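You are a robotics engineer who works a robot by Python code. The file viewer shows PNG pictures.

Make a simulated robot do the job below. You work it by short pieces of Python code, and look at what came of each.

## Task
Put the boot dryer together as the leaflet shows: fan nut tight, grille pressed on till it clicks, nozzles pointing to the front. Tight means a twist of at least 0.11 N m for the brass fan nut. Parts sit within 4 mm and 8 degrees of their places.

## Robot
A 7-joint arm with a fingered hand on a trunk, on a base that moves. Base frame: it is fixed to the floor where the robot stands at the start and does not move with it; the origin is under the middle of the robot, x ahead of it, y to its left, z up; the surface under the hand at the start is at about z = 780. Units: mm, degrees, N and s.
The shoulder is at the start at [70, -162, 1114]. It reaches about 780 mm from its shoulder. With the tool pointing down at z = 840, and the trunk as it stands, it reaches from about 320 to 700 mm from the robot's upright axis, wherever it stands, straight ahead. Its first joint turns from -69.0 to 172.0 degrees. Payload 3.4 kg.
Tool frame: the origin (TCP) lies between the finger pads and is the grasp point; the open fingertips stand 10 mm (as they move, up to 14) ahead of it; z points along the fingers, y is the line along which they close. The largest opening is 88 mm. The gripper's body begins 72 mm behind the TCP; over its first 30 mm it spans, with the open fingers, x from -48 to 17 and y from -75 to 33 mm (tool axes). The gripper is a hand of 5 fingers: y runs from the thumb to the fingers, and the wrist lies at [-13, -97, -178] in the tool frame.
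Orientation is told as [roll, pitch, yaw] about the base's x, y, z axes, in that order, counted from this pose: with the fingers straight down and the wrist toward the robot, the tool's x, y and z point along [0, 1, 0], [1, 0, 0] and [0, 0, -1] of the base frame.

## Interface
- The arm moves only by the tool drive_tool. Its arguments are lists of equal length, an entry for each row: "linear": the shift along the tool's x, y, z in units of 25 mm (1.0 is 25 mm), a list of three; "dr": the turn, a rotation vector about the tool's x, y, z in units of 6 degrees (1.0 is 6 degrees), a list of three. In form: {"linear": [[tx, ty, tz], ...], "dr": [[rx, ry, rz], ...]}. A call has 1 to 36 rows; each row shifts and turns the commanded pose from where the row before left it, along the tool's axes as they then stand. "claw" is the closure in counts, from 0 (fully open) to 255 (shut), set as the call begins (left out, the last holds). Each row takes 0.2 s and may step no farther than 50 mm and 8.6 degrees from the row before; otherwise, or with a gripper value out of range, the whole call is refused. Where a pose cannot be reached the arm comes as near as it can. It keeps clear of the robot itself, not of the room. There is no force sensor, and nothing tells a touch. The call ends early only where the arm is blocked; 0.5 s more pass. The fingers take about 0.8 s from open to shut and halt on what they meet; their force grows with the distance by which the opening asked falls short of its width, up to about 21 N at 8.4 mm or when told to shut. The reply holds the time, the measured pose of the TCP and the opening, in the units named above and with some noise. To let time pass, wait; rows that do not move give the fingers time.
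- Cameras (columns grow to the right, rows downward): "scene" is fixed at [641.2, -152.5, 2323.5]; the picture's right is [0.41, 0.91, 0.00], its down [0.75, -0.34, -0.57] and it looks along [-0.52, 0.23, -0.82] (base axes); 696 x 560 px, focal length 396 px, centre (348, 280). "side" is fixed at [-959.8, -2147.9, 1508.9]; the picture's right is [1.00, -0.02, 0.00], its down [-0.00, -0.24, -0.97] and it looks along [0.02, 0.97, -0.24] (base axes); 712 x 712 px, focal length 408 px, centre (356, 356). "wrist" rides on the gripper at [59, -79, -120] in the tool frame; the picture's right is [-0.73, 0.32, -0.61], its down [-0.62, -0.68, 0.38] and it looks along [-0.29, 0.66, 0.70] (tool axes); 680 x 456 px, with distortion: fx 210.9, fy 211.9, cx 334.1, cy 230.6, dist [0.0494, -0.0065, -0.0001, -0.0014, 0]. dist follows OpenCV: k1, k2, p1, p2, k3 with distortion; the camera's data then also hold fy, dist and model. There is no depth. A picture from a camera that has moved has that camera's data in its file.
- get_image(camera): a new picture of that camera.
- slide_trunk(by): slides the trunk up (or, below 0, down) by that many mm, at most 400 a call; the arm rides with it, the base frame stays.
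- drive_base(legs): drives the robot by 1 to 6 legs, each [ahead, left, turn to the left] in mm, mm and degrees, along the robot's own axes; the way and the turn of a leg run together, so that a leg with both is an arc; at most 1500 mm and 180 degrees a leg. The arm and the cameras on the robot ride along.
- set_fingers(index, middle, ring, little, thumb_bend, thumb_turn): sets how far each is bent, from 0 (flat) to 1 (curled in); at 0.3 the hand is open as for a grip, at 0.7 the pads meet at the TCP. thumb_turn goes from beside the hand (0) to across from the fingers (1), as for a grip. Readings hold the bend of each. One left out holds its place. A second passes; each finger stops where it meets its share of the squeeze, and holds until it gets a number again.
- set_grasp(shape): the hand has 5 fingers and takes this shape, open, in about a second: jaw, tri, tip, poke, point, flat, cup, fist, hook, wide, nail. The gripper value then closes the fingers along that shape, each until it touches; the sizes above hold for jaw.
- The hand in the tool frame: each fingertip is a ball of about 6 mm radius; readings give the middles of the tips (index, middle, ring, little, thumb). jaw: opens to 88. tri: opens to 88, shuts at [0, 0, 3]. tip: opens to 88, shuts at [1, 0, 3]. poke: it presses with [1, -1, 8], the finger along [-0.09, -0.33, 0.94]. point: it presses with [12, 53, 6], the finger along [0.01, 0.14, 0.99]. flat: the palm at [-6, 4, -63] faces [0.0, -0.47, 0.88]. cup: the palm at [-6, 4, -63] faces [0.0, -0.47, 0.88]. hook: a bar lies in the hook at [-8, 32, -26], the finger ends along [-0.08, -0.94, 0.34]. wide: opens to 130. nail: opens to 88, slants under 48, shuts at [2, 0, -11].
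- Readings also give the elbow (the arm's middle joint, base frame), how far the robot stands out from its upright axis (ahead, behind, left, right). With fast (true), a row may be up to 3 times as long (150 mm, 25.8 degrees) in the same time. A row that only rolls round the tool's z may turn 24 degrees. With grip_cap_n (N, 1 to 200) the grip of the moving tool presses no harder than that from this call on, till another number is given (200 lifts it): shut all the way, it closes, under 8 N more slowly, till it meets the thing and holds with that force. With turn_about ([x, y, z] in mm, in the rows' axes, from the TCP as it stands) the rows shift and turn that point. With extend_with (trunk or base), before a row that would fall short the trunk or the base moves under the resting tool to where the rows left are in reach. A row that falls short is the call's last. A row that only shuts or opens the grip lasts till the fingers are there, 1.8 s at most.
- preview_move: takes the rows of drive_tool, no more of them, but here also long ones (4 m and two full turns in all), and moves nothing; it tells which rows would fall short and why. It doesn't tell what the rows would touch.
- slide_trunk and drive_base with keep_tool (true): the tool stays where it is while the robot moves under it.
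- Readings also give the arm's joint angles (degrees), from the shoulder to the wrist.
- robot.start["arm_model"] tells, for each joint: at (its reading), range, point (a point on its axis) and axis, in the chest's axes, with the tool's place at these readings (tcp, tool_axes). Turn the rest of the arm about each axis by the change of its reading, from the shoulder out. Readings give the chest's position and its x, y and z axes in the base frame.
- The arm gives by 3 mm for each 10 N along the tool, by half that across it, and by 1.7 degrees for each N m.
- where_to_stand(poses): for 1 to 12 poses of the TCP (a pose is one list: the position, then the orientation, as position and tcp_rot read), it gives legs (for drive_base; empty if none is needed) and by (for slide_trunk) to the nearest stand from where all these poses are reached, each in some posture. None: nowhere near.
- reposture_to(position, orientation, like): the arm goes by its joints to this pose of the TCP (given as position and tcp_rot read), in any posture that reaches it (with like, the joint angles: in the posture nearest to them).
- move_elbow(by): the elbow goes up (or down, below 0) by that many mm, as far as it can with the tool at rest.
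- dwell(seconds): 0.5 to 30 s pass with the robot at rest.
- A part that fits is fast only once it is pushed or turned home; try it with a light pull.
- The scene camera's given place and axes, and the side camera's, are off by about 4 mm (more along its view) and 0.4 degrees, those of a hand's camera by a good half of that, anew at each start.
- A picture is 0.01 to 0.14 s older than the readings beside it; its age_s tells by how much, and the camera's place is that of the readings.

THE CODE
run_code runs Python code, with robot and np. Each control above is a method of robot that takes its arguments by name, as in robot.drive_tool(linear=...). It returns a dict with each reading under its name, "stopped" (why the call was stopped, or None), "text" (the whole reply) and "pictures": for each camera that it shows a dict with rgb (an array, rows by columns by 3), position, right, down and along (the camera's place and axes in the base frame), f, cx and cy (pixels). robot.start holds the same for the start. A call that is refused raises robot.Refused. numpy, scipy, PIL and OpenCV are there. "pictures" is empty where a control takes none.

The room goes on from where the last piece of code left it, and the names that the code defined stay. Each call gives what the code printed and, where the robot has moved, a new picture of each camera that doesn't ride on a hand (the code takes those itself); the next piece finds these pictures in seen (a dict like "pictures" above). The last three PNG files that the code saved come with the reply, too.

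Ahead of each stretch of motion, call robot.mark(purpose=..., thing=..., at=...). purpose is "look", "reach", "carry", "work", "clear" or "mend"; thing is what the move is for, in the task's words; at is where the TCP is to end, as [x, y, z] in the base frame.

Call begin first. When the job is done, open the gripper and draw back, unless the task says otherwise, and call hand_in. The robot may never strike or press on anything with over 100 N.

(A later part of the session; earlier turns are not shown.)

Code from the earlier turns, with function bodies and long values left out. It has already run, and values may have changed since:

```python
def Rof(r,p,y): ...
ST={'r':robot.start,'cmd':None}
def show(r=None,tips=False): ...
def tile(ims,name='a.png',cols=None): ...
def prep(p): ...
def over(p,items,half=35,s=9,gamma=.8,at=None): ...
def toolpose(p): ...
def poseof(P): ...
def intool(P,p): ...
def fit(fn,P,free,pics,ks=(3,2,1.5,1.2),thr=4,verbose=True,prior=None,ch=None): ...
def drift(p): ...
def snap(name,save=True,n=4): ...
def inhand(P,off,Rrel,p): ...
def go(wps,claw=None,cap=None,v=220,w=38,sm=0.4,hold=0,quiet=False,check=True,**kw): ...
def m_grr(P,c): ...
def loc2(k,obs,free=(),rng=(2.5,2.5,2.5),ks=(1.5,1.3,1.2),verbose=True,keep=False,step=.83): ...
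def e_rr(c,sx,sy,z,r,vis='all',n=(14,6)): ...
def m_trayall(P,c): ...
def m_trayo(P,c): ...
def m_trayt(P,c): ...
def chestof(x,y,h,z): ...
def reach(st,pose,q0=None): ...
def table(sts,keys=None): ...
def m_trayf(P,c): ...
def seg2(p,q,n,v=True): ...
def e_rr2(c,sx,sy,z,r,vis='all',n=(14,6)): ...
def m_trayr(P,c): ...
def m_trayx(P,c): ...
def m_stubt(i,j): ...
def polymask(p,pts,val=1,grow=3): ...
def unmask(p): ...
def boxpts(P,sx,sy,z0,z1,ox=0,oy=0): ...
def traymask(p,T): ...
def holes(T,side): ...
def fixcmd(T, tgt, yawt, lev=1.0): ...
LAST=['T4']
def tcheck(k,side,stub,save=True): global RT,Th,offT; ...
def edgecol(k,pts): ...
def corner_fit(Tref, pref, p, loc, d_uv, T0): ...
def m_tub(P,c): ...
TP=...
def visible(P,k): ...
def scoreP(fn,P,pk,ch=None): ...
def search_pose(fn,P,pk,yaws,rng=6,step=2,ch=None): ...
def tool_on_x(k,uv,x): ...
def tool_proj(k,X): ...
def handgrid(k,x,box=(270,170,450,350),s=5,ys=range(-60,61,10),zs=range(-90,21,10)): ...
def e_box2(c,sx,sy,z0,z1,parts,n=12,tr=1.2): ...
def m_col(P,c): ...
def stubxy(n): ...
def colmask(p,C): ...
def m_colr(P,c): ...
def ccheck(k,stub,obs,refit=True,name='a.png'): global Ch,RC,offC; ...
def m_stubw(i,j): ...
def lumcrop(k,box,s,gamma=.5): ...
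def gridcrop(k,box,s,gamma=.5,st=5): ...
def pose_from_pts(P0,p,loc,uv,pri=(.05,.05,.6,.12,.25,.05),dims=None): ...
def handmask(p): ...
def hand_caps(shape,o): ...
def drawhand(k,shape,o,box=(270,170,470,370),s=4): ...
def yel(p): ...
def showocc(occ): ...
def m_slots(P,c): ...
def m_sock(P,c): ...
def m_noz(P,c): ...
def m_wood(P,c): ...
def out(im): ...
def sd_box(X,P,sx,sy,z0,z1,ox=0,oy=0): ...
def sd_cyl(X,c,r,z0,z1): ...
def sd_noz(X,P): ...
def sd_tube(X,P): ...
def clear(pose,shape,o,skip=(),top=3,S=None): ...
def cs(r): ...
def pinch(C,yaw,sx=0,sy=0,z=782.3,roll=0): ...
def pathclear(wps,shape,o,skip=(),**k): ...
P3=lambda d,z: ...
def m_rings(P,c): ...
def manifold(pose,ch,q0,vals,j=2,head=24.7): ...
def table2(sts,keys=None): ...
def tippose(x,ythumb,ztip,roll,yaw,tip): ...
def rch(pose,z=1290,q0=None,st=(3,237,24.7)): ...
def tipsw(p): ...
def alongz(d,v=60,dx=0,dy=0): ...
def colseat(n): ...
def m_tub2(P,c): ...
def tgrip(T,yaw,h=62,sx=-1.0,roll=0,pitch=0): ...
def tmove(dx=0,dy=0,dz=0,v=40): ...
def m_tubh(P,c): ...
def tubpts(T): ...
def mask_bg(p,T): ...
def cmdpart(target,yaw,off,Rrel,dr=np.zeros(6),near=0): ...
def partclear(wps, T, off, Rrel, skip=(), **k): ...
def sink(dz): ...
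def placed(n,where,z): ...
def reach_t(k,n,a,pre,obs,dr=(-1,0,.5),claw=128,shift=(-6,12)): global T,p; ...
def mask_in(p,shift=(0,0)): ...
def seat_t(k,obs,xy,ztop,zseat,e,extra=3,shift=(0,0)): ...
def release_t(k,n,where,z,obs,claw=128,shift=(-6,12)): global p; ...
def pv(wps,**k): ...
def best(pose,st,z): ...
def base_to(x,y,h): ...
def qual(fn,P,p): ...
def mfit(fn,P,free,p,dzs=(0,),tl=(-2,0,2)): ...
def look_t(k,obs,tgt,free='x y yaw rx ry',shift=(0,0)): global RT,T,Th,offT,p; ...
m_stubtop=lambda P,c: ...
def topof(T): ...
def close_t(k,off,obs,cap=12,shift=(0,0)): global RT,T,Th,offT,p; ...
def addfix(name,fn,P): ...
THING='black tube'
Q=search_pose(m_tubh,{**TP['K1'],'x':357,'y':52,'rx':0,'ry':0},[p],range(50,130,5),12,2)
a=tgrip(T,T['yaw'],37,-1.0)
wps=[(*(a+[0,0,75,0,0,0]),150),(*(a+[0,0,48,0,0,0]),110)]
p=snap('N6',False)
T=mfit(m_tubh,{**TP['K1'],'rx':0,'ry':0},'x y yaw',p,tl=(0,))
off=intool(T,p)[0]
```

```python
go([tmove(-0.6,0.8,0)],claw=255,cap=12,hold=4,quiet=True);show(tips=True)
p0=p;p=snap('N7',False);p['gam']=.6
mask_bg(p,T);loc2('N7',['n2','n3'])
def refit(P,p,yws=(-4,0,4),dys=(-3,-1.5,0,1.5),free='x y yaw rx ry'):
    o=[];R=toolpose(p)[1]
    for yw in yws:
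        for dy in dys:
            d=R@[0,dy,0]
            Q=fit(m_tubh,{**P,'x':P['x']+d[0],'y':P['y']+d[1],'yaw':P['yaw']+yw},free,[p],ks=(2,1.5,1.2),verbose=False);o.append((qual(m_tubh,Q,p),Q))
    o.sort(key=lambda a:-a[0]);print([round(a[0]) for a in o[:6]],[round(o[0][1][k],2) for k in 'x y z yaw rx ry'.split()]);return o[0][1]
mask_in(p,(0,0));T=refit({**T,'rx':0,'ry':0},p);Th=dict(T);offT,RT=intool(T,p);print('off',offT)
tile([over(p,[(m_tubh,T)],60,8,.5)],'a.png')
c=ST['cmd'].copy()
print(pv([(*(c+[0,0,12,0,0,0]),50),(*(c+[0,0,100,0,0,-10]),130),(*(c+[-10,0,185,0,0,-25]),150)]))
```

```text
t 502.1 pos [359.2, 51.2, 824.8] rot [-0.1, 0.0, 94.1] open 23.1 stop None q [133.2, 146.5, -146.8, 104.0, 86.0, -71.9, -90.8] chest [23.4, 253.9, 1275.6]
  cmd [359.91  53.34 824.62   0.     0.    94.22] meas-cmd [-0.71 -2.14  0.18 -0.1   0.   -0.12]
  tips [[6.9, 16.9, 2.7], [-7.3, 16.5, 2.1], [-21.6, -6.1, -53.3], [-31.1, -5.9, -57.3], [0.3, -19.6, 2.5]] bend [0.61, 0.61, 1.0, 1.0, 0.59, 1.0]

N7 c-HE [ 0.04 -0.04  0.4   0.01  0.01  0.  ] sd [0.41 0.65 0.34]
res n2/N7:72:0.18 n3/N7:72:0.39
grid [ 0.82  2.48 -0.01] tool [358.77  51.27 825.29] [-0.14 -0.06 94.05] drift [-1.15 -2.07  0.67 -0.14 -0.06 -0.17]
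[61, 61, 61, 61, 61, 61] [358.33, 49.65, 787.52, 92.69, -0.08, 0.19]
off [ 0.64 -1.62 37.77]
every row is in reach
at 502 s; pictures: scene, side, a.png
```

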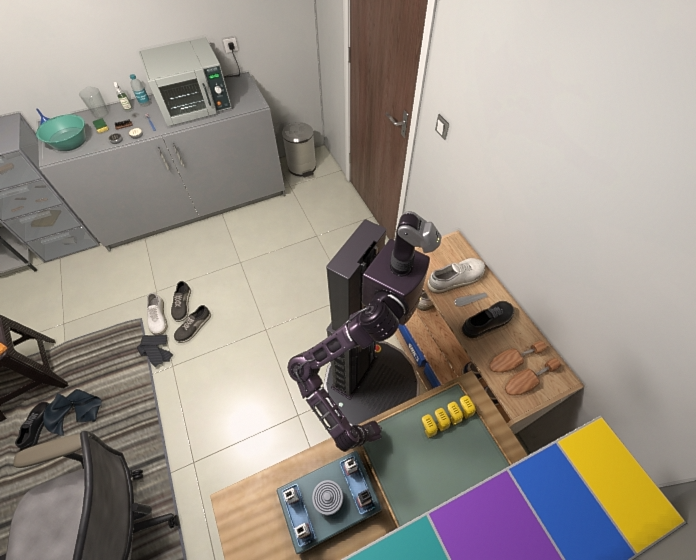

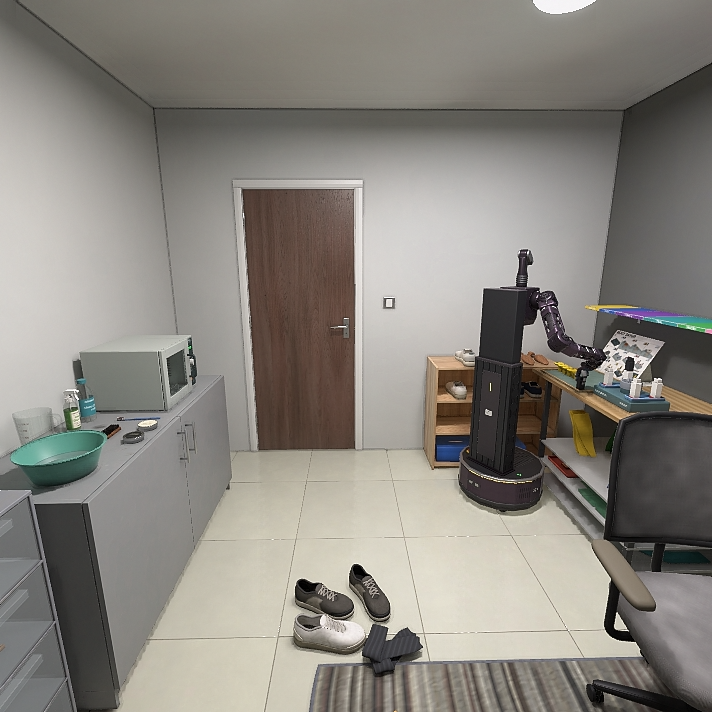

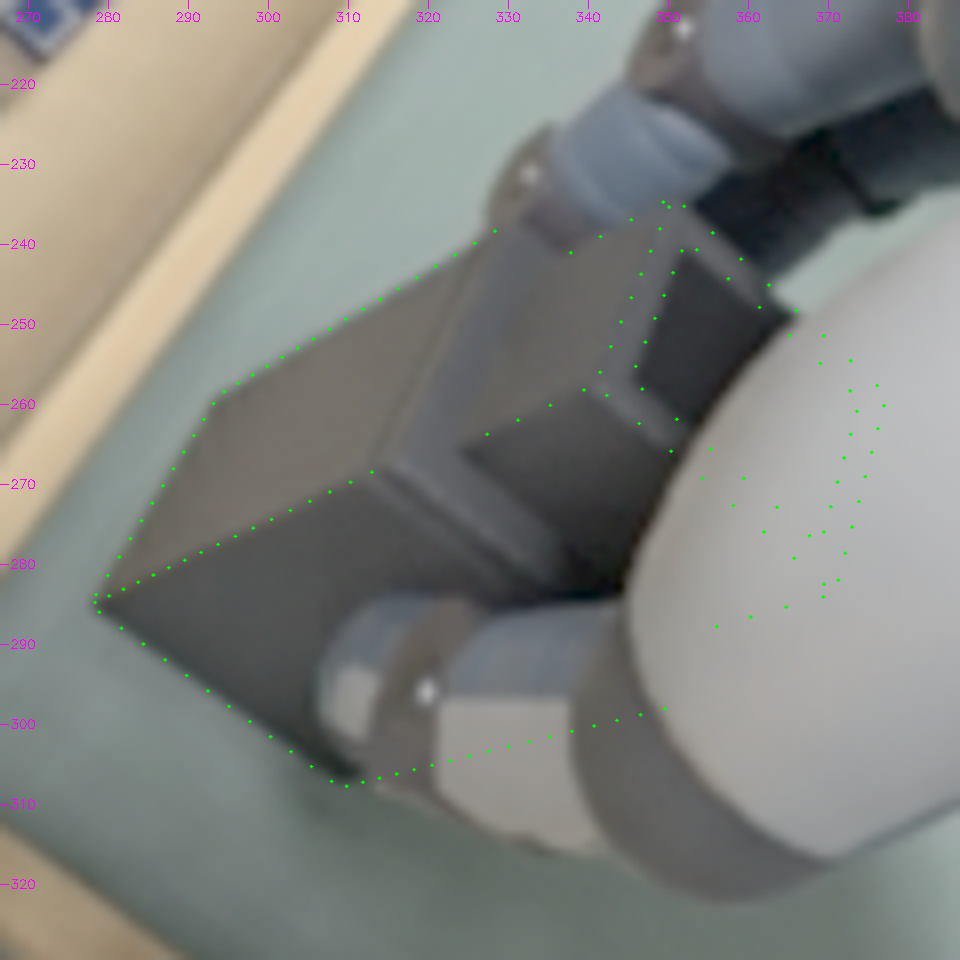

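```python
robot.mark(purpose='carry',thing=THING,at=[545.0,-271.0,962.0])
wps=[(*(c+[0,0,12,0,0,0]),50),(*(c+[0,0,100,0,0,-10]),120),(*(c+[-10,0,180,0,0,-25]),140)]
go(wps,quiet=True);show(tips=True)
p=snap('N8',False);p['gam']=.6
T=inhand(Th,offT,RT,p);mask_in(p,(0,0))
if ST['r']['opening']>15:
    T=refit(T,p,(-2,0,2),(0,),'x y z yaw rx ry');print(intool(T,p)[0],offT)
tile([over(p,[(m_tubh,T)],60,8,.5)],'a.png')
```

```text
t 505.3 pos [348.5, 50.8, 1005.3] rot [0.2, -0.3, 69.3] open 22.3 stop None q [83.2, 139.6, -113.0, 135.8, 107.0, -41.5, -58.0] chest [23.2, 253.6, 1275.5]
  cmd [ 349.91   53.34 1004.62    0.      0.     69.22] meas-cmd [-1.41 -2.54  0.68  0.2  -0.3   0.08]
  tips [[8.0, 15.7, 2.6], [-7.3, 16.5, 2.1], [-21.6, -4.5, -55.0], [-31.3, -3.4, -59.1], [0.3, -19.6, 2.5]] bend [0.61, 0.61, 1.0, 1.0, 0.59, 1.0]
[53, 50, 50] [347.58, 49.2, 966.9, 68.15, -0.9, 0.3]
[-0.35 -1.33 39.54] [ 0.64 -1.62 37.77]
at 505 s; pictures: scene, side, a.png
```

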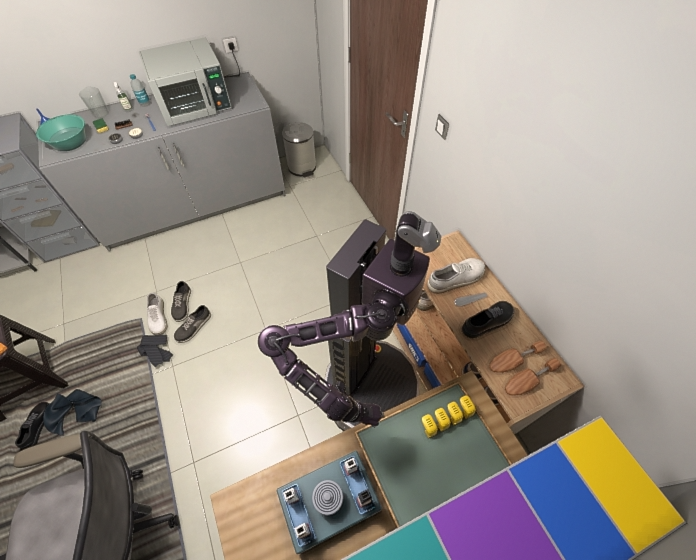

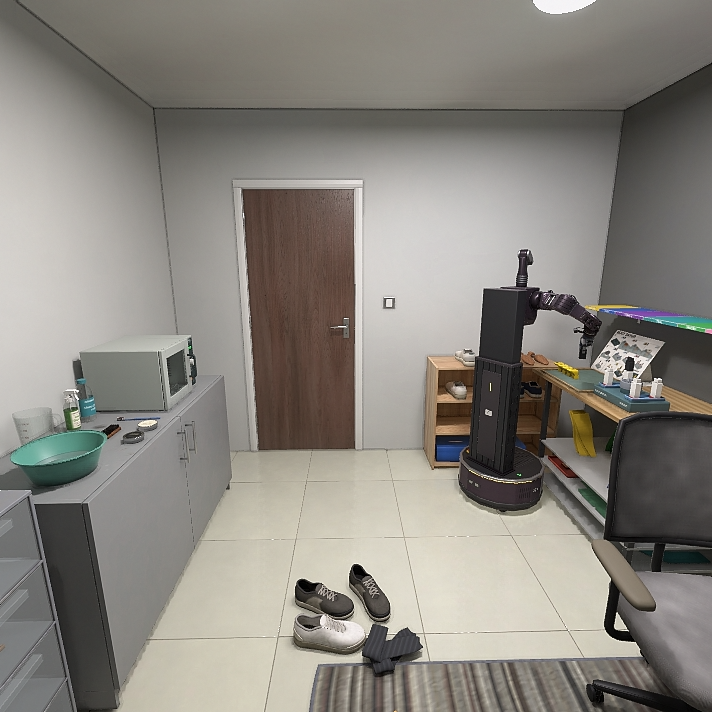

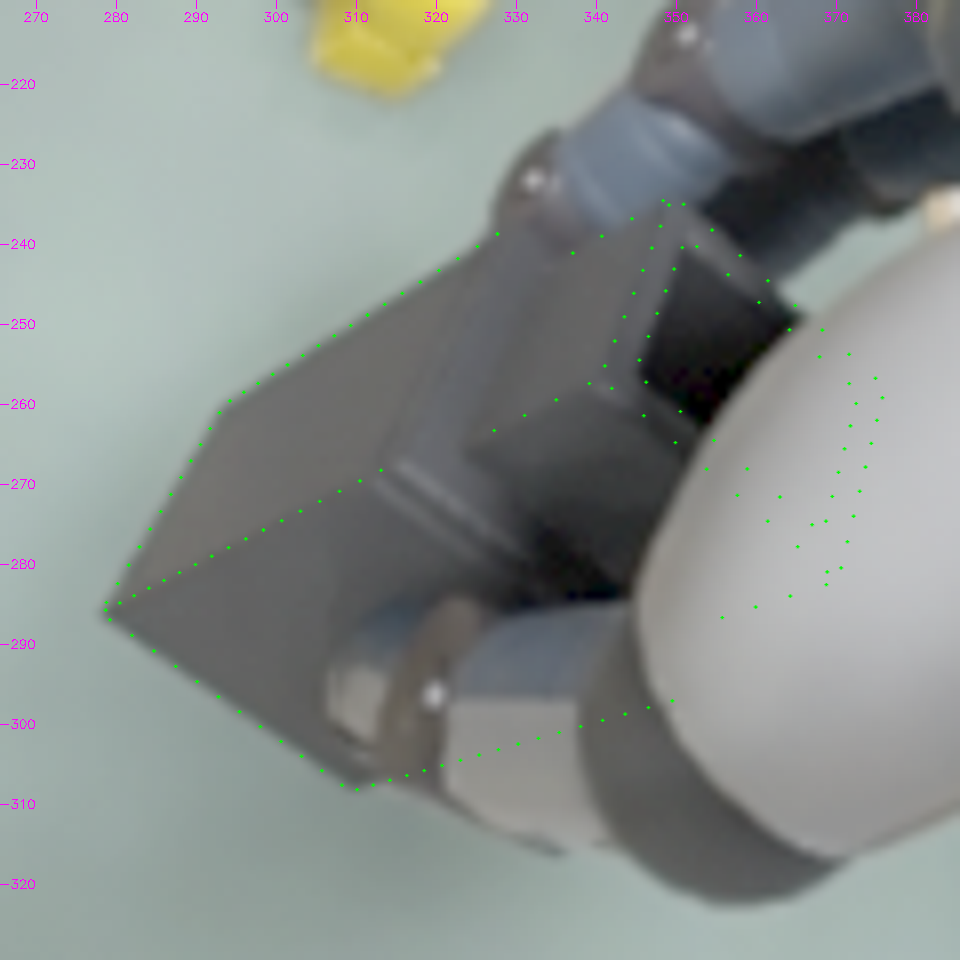

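```python
base_to(25,55,22);show(tips=True)
p=snap('N9');p['gam']=.6
```

```text
[ 21.7 257.1  33.5] [-91.33346768943699, -180.69568690853708, -11.5]
None [27.5, 55.1, 22.3]
cmd [ 305.7  -207.57 1006.39   -0.03    0.03   58.2 ] meas [ 305.8 -207.5 1006.5    0.    -0.1   58.2]
t 507.6 pos [305.8, -207.5, 1006.5] rot [0.0, -0.1, 58.2] open 21.7 stop None q [82.9, 139.5, -112.7, 136.0, 106.6, -41.4, -57.4] chest [25.3, 54.0, 1276.0]
  cmd [ 305.7  -207.57 1006.39   -0.03    0.03   58.2 ] meas-cmd [ 0.1   0.07  0.11  0.03 -0.13  0.  ]
t 507.6 pos [305.8, -207.5, 1006.5] rot [0.0, -0.1, 58.2] open 21.7 stop None q [82.9, 139.5, -112.7, 136.0, 106.6, -41.4, -57.4] chest [25.3, 54.0, 1276.0]
  cmd [ 305.7  -207.57 1006.39   -0.03    0.03   58.2 ] meas-cmd [ 0.1   0.07  0.11  0.03 -0.13  0.  ]
  tips [[8.0, 15.7, 2.6], [-6.4, 16.2, 4.1], [-21.6, -4.5, -55.0], [-31.3, -3.4, -59.1], [0.3, -19.6, 2.5]] bend [0.6, 0.6, 1.0, 1.0, 0.59, 1.0]
at 508 s; pictures: scene, side, w.png
```

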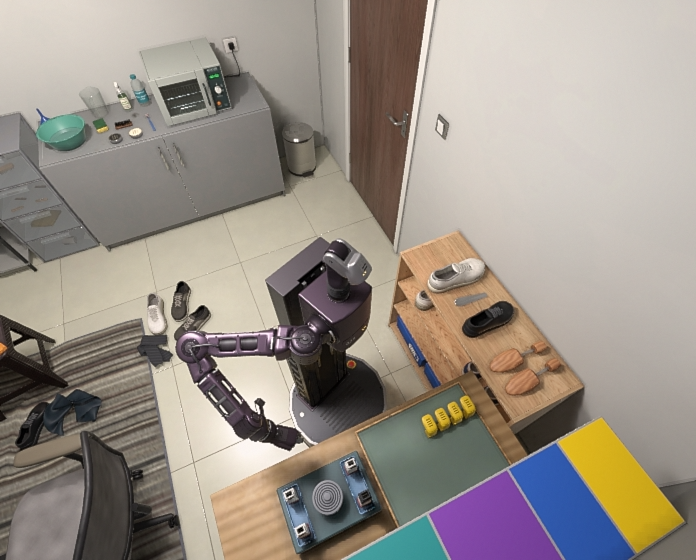

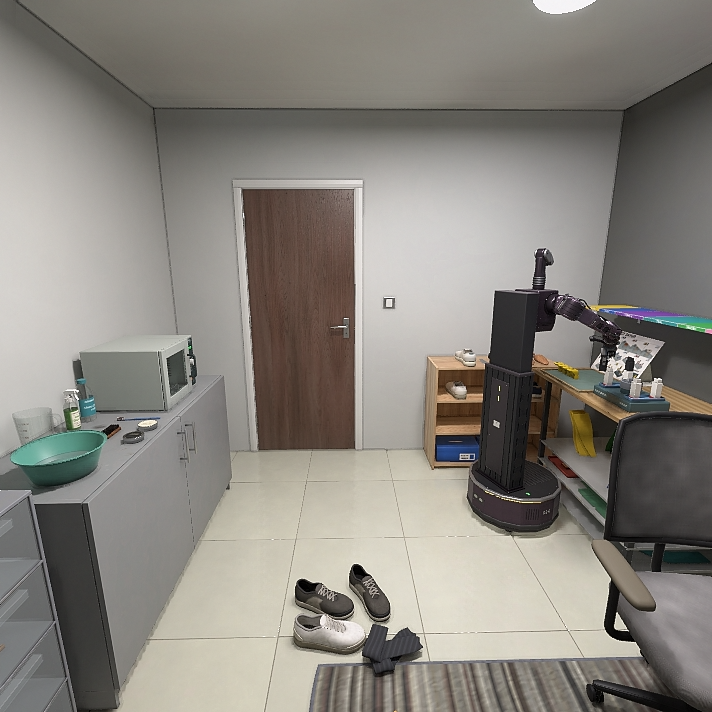

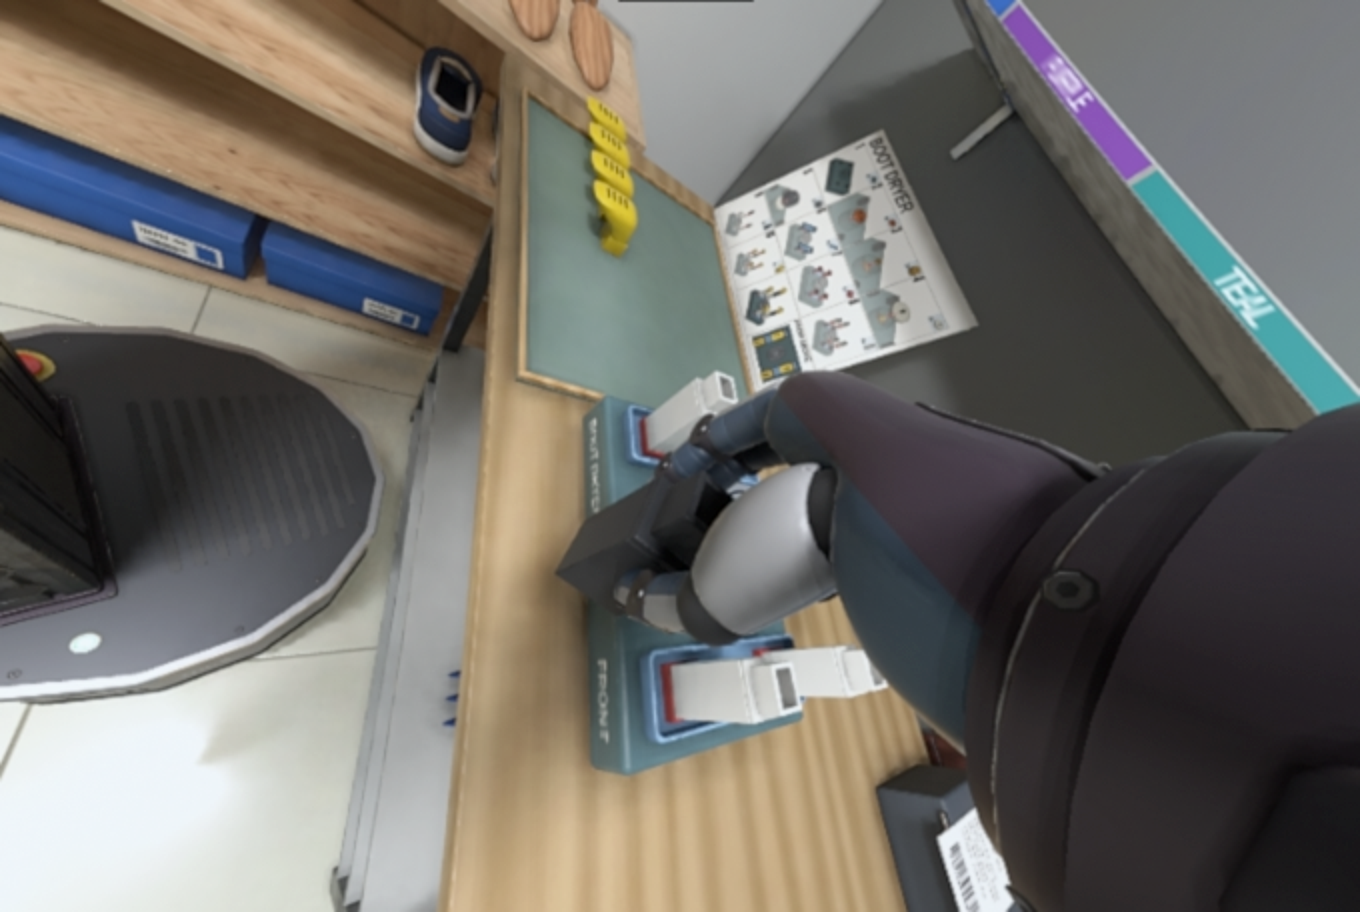

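```python
addfix('w3s',m_tubh,TP['W3']);addfix('w2s',m_tubh,TP['W2']);addfix('w1s',m_tubh,TP['W1'])
T=inhand(Th,offT,RT,p);mask_bg(p,T)
loc2('N9',['w2s','w1s','w3s','n1','n2'],rng=(7,7,3),step=1.2)
T=inhand(Th,offT,RT,p);mask_in(p,(0,0));T=refit(T,p,(-2,0,2),(0,));print(intool(T,p)[0],offT)
tile([over(p,[(m_tubh,T),(m_tubh,TP['W2']),(m_tubh,TP['W1']),(m_tubh,TP['W3'])],120,4,.6)],'a.png')
dr=drift(p)
top=topof(TP['W3']);h=cmdpart([*top[:2],top[2]+6],0,offT,RT,np.r_[dr[:3],0,0,dr[5]]);print(h)
c=ST['cmd'].copy()
wps=[(420,-225,1010,0,0,30,170),(*(h+[-20,8,22,0,0,3]),170),(*(h+[0,0,10,0,0,0]),90),(*h,50)]
print(pv(wps));partclear(wps,T,offT,RT,skip=('K1',));pathclear(wps,'tri',23,skip=('K1',))
```

```text
N9 c-HE [ 0.18 -0.36  1.45  0.06 -0.    0.03] sd [0.25 0.15 0.24]
res w2s/N9:154:0.31 w1s/N9:124:0.62 w3s/N9:92:0.39 n1/N9:72:0.41 n2/N9:69:0.60
grid [0.2 0.2 1.8] tool [ 305.33 -207.38 1005.68] [-0.07 -0.07 58.12] drift [-0.37  0.19 -0.71 -0.04 -0.1  -0.08]
[49, 49, 49] [302.75, -208.79, 967.91, 57.62, -0.07, 1.65]
[ 1.49 -2.61 37.77] [ 0.64 -1.62 37.77]
[ 545.32 -270.67  986.09   -0.33   -0.12    1.43]
every row is in reach
  part: W3 6.7 @[ 545. -271.  986.] | W2 30.4 @[ 459. -239. 1009.] | grille 72.1 @[ 545. -271.  986.] | stubs 79.5 @[ 545. -271.  986.]
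  W3 35.8 hand@[  0. -18.   2.] pose [ 545. -271.  986.   -0.   -0.    1.]
  W2 59.6 hand@[  0. -18.   2.] pose [ 471. -243. 1009.   -0.   -0.   18.]
at 508 s; pictures: scene, side, a.png
```

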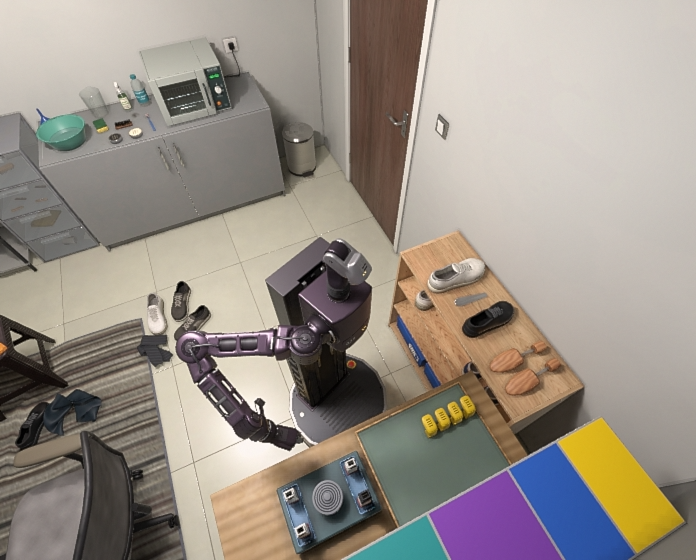

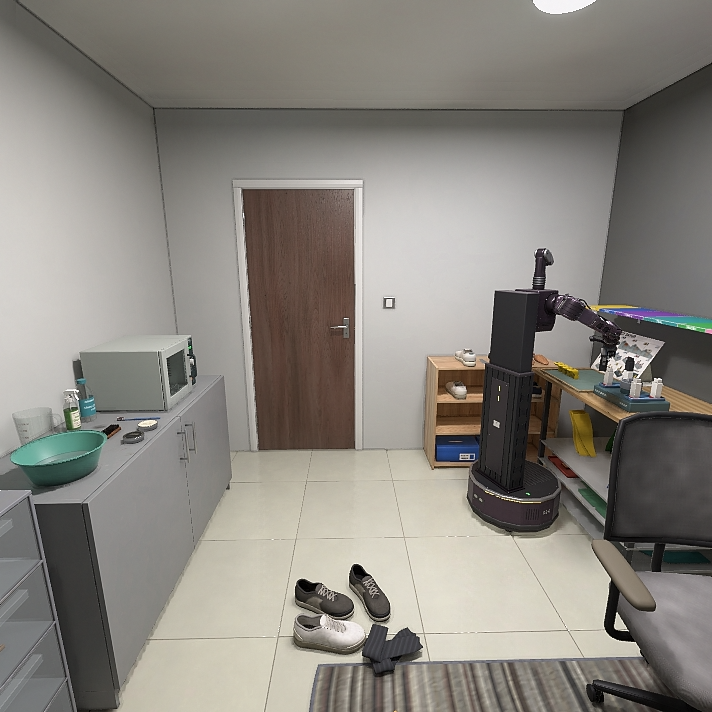

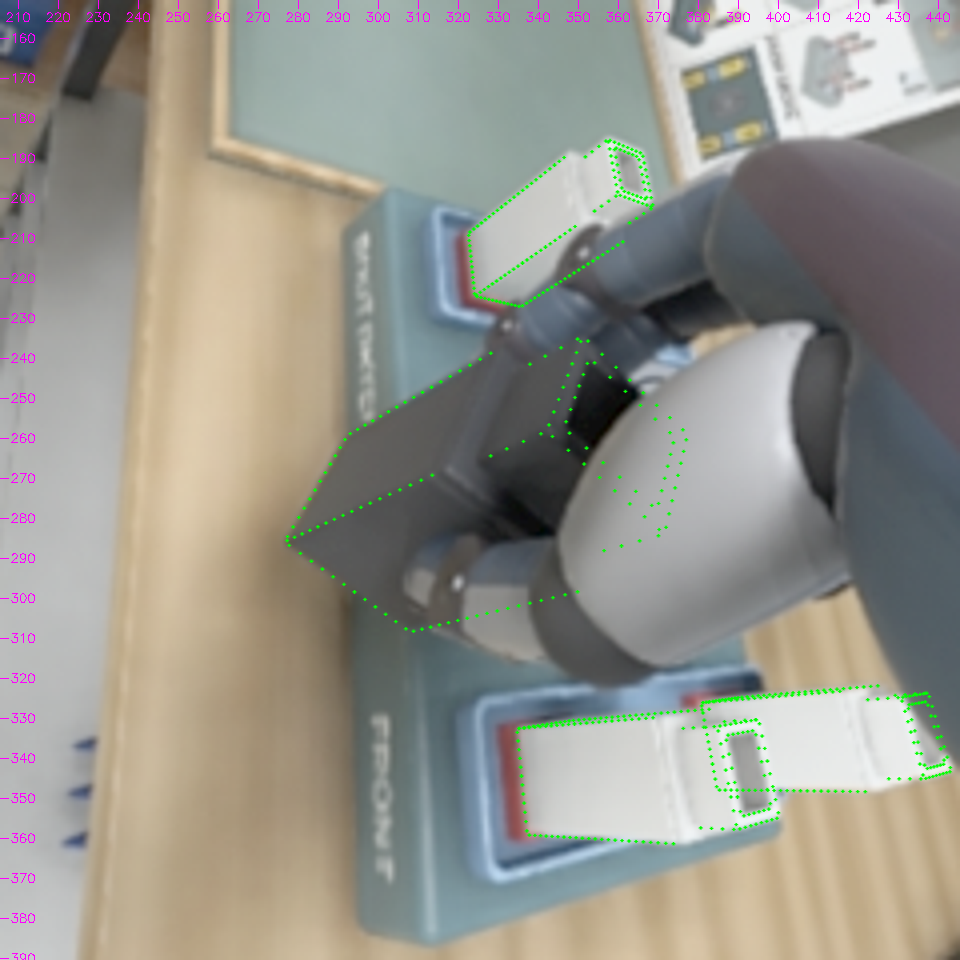

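```python
go(wps,quiet=True);show(tips=True)
k='N10';p=snap(k);p['gam']=.6
T=inhand(Th,offT,RT,p);mask_bg(p,T);loc2(k,['grR','w3s'])
T=inhand(Th,offT,RT,p);mask_in(p,(0,0));T=refit(T,p,(-2,0,2),(-1,0,1));print(intool(T,p)[0],offT)
T2=refit(T,p,(-2,0,2),(0,),'x y z yaw rx ry');print(intool(T2,p)[0])
print('ERR',poseof(T)[0]-top,poseof(T2)[0]-top)
tile([over(p,[(m_tubh,T),(m_tubh,TP['W3'])],70,7,.6)],'a.png')
```

```text
t 510.9 pos [545.3, -271.5, 985.3] rot [-0.4, 0.1, 1.5] open 21.8 stop None q [87.8, 104.1, -110.8, 108.3, 56.2, -37.4, 43.1] chest [26.0, 53.6, 1273.4]
  cmd [ 545.32 -270.67  986.09   -0.33   -0.12    1.43] meas-cmd [-0.02 -0.83 -0.79 -0.07  0.22  0.07]
  tips [[8.0, 15.7, 2.6], [-7.4, 15.5, 3.5], [-21.6, -4.5, -55.0], [-31.3, -3.4, -59.1], [1.2, -18.5, 1.5]] bend [0.6, 0.61, 1.0, 1.0, 0.59, 1.0]

N10 c-HE [ 0.14 -0.32 -0.45 -0.    0.01 -0.  ] sd [0.1  0.12 0.19]
res grR/N10:275:0.31 w3s/N10:94:0.14
grid [-0.01 -0.01 -0.84] tool [ 544.49 -271.42  986.04] [-0.4   0.07  1.35] drift [-0.83 -0.75 -0.05 -0.07  0.2  -0.08]
[51, 51, 51, 51, 51, 51] [542.03, -271.01, 948.26, -1.23, -0.32, 1.15]
[ 0.74 -2.4  37.77] [ 0.64 -1.62 37.77]
[52, 52, 52] [542.52, -271.3, 947.01, -0.96, -0.05, 1.72]
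[ 0.44 -1.91 39.03]
ERR [-1.37 -0.91  6.66] [-0.88 -1.2   5.41]
at 511 s; pictures: scene, side, w.png, a.png
```

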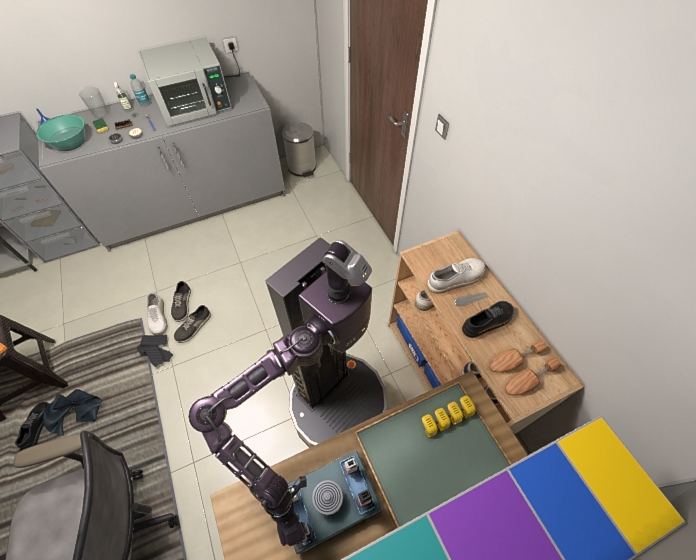

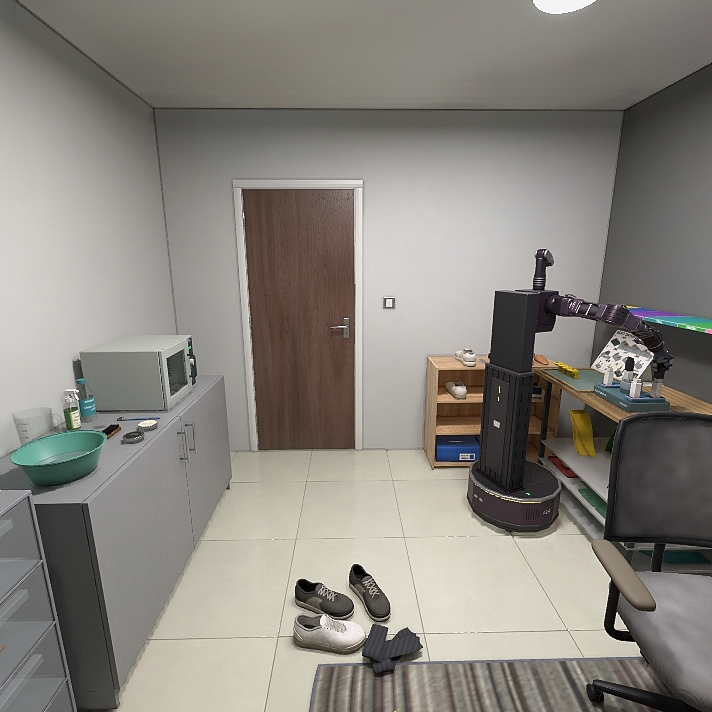

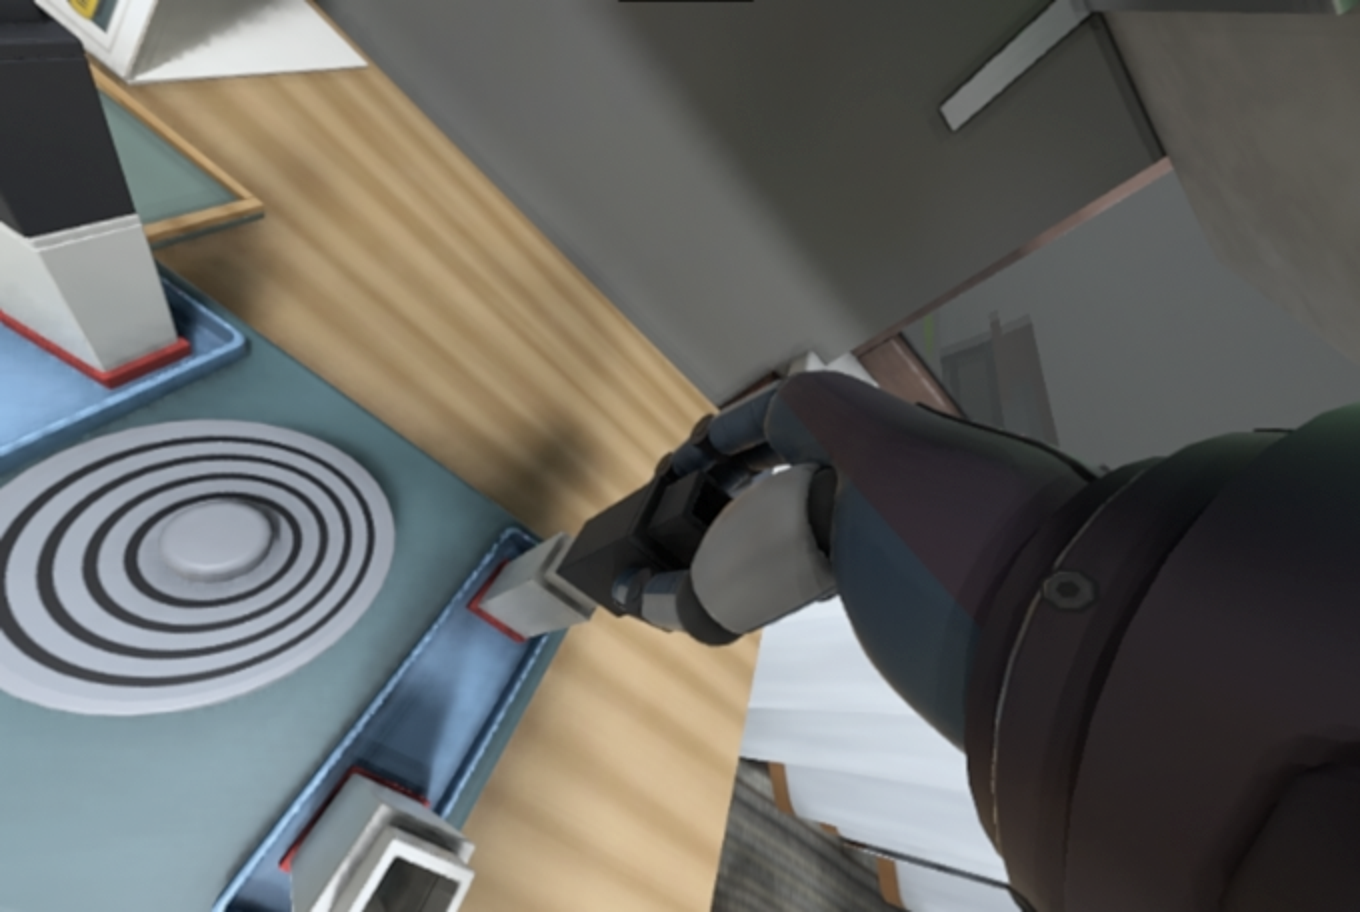

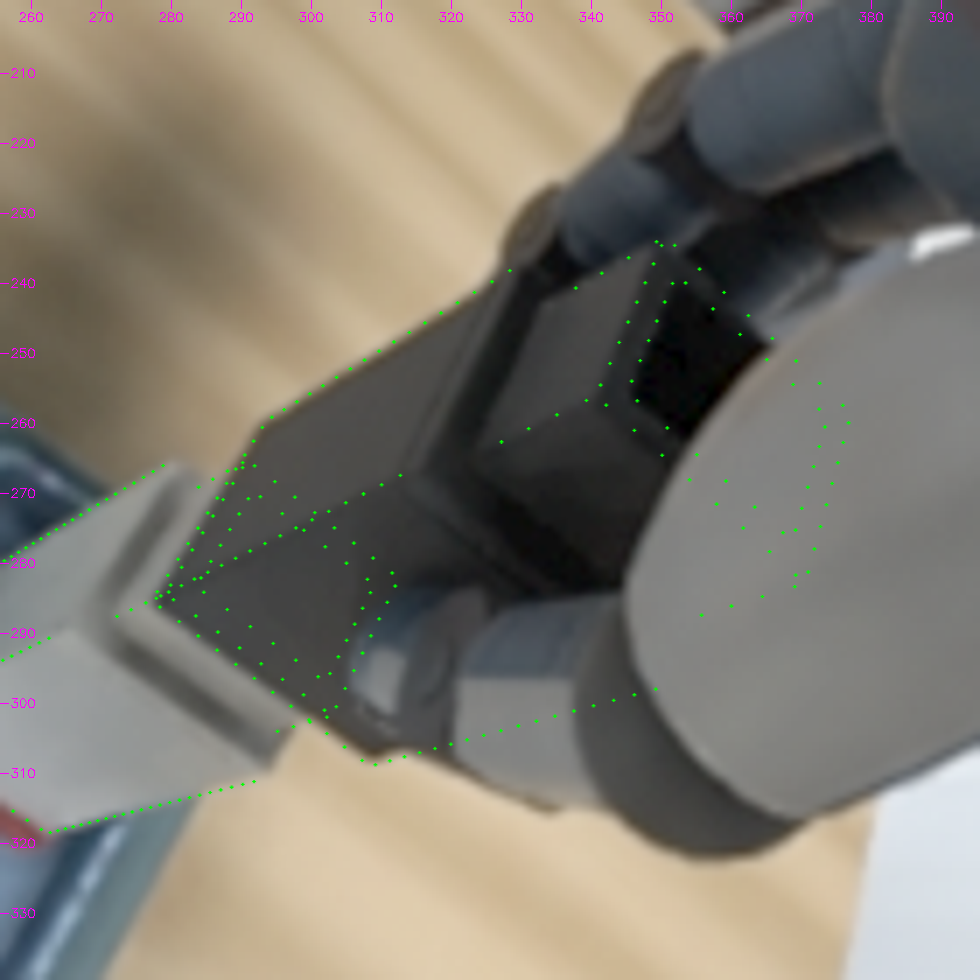

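```python
Tm={kk:(T[kk]*.65+T2[kk]*.35) for kk in T};Th=dict(Tm);offT,RT=intool(Tm,p);LAST[0]=k
print(stubxy('RR'))
tgt=[543.55,-270.0,top[2]+4.5]
n=fixcmd(Tm,tgt,0,.8);print(n-ST['cmd'])
go([(*n,20)],quiet=True);show()
def lookK(k,obs,tgt):
    global p,T,Th,offT,RT
    p=snap(k,False);p['gam']=.6
    if ST['r']['opening']<12: raise RuntimeError('EMPTY')
    T=inhand(Th,offT,RT,p);mask_bg(p,T);loc2(k,obs)
    T=inhand(Th,offT,RT,p);mask_in(p,(0,0));T=refit(T,p,(-1.5,0,1.5),(-.7,0,.7));o,RT=intool(T,p);print('off',o,'chg',o-offT);offT=o;Th=dict(T);LAST[0]=k
    e=poseof(T)[0]-np.array(tgt);print('ERR',e,'yaw %.2f rx %.2f ry %.2f'%(T['yaw'],T['rx'],T['ry']));return e
e=lookK('N11',['grR','w3s'],top)
tile([over(p,[(m_tubh,T),(m_tubh,TP['W3'])],70,7,.6)],'a.png')
```

```text
[ 544.06 -269.75]
[ 0.63  1.02 -1.69  0.15 -1.09  1.13]
t 511.8 pos [544.8, -269.7, 984.3] rot [-0.2, -1.2, 2.5] open 21.8 stop None q [87.7, 104.5, -111.5, 108.6, 55.0, -35.3, 43.3] chest [26.0, 53.6, 1273.4]
  cmd [ 545.95 -269.65  984.4    -0.18   -1.21    2.57] meas-cmd [-1.15 -0.05 -0.1  -0.02  0.01 -0.07]

N11 c-HE [ 0.45  0.22 -0.33 -0.01  0.03 -0.  ] sd [0.1  0.12 0.18]
res grR/N11:277:0.30 w3s/N11:94:0.19
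grid [-0.01 -0.01 -1.67] tool [ 544.58 -269.44  985.18] [-0.28 -1.23  2.47] drift [-1.37  0.21  0.78 -0.1  -0.02 -0.09]
[54, 54, 54, 54, 54, 54] [543.15, -269.11, 946.92, 0.13, -0.11, 0.09]
off [ 0.58 -2.24 38.21] chg [-0.05 -0.01  0.  ]
ERR [-0.25  0.99  5.33] yaw 0.13 rx -0.11 ry 0.09
at 512 s; pictures: scene, side, a.png
```

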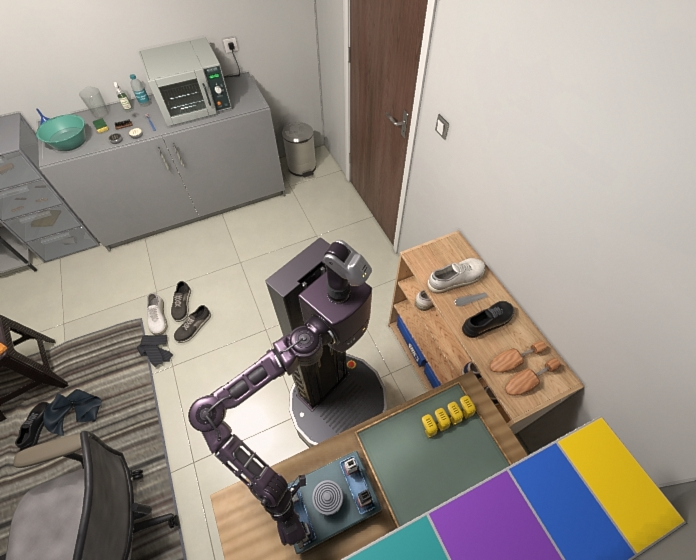

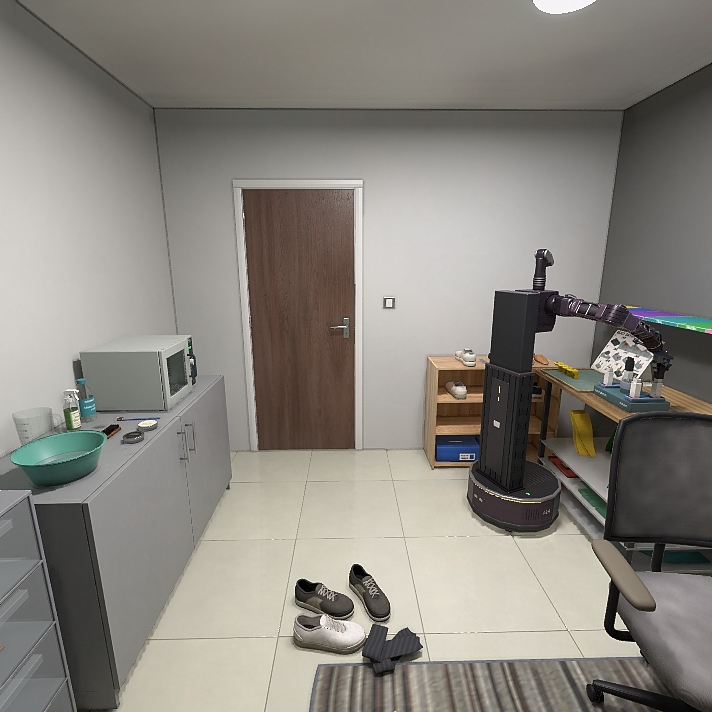

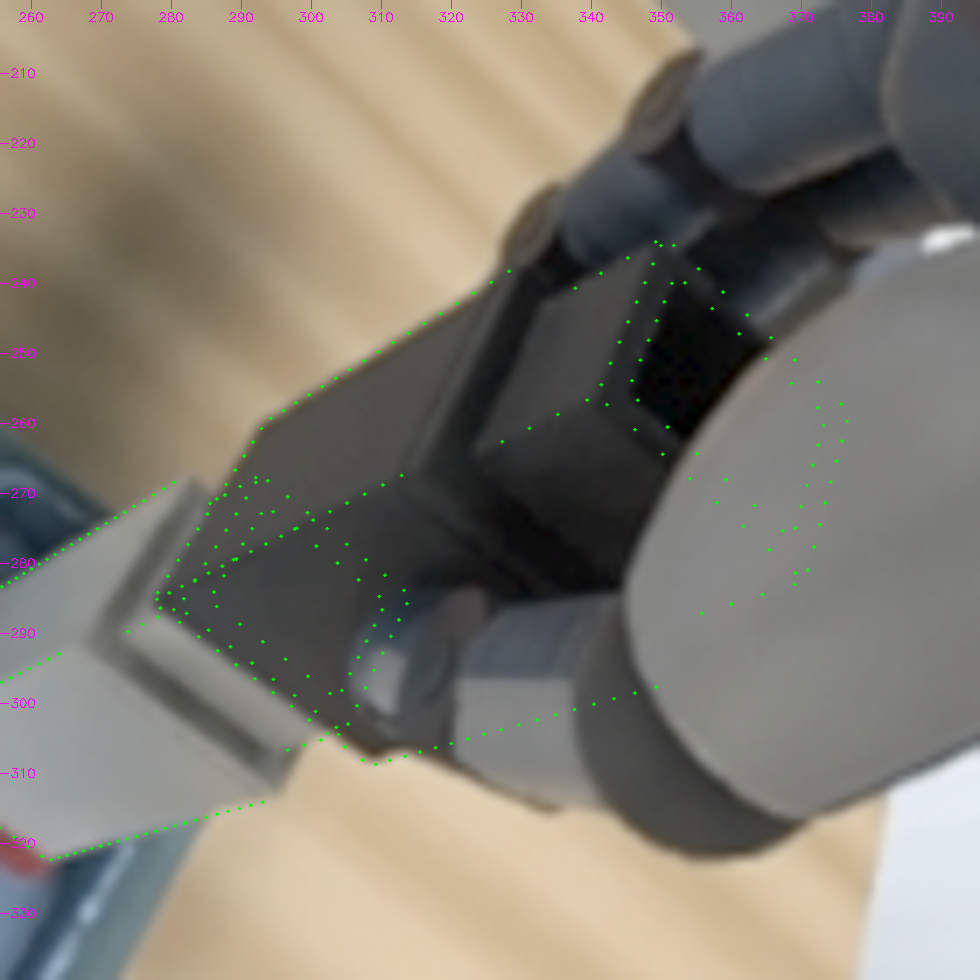

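```python
go([(*(ST['cmd']+[.4,-.7,-1.5,0,0,0]),20)],quiet=True);show()
e=lookK('N12',['grR','w3s'],top)
```

```text
t 512.5 pos [546.6, -270.8, 983.3] rot [-0.2, -1.2, 2.5] open 21.8 stop None q [87.7, 104.3, -111.6, 108.2, 55.0, -35.0, 43.2] chest [26.1, 53.6, 1273.4]
  cmd [ 546.35 -270.35  982.9    -0.18   -1.21    2.57] meas-cmd [ 0.25 -0.45  0.4  -0.02  0.01 -0.07]

N12 c-HE [-0.03 -0.69  0.02 -0.    0.   -0.05] sd [0.1  0.12 0.18]
res grR/N12:271:0.31 w3s/N12:96:0.21
grid [ 0.82 -0.01 -0.01] tool [ 545.5  -270.3   983.85] [-0.23 -1.24  2.46] drift [-0.85  0.05  0.96 -0.05 -0.03 -0.11]
[55, 55, 55, 55, 55, 55] [544.03, -269.97, 945.6, 0.21, -0.08, 0.14]
off [ 0.55 -2.27 38.21] chg [-0.03 -0.03 -0.  ]
ERR [0.63 0.13 4.  ] yaw 0.21 rx -0.08 ry 0.14
at 513 s; pictures: scene, side
```

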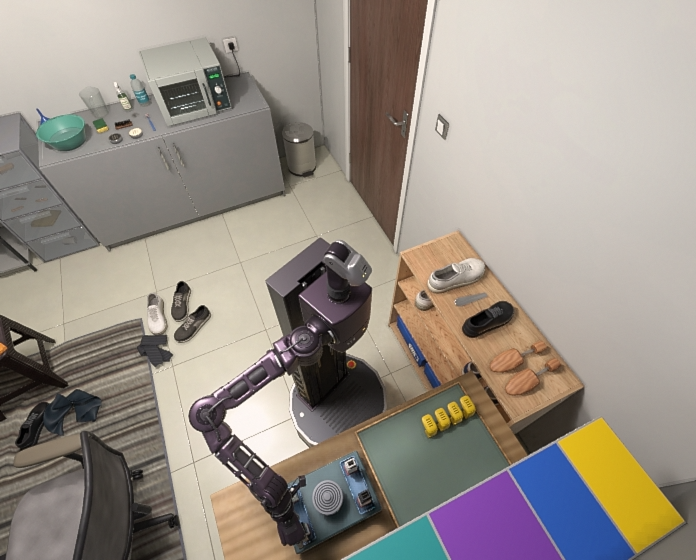

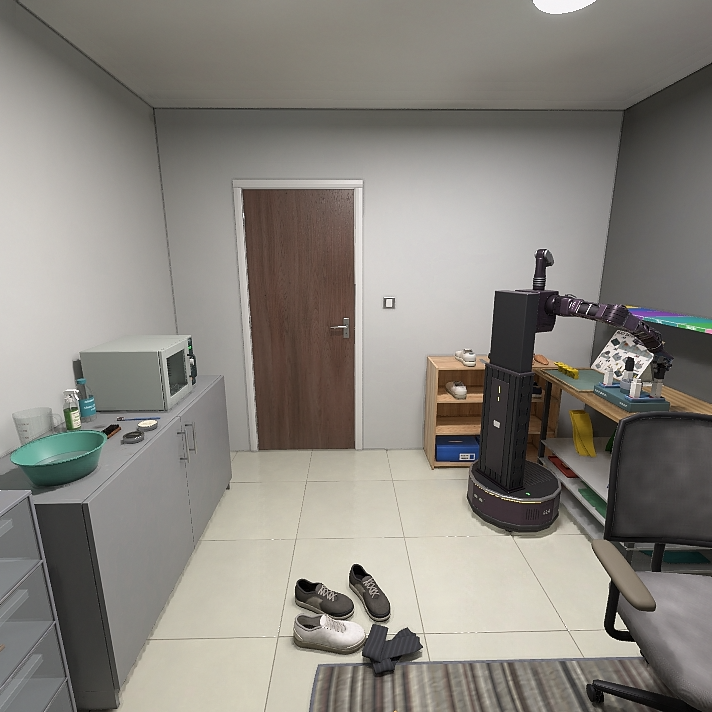

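```python
d0=drift(p)[2];sink(e[2]+6)
e=lookK('N13',['grR','w3s'],top);print('drift z change',drift(p)[2]-d0)
tile([over(p,[(m_tubh,T),(m_tubh,TP['W3'])],70,7,.6)],'a.png')
```

```text
t 513.3 pos [545.5, -270.8, 973.5] rot [-0.2, -1.2, 2.5] open 21.8 stop None q [89.9, 104.2, -113.9, 107.9, 54.6, -35.0, 43.1] chest [26.4, 53.6, 1265.3]
  cmd [ 546.35 -270.35  972.9    -0.18   -1.21    2.57] meas-cmd [-0.85 -0.45  0.6  -0.02  0.01 -0.07]

N13 c-HE [0.28 0.01 0.11 0.01 0.02 0.06] sd [0.1  0.12 0.18]
res grR/N13:266:0.31 w3s/N13:93:0.36
grid [-0.01 -0.01 -0.84] tool [ 545.75 -270.58  973.91] [-0.2  -1.25  2.36] drift [-0.6  -0.23  1.01 -0.03 -0.04 -0.2 ]
[46, 46, 46, 46, 46, 46] [544.44, -270.67, 935.65, 1.33, -0.05, 0.15]
off [ 0.1  -2.15 38.21] chg [-0.45  0.12  0.  ]
ERR [ 1.04 -0.57 -5.95] yaw 1.33 rx -0.05 ry 0.15
drift z change 0.053196127809542304
at 513 s; pictures: scene, side, a.png
```

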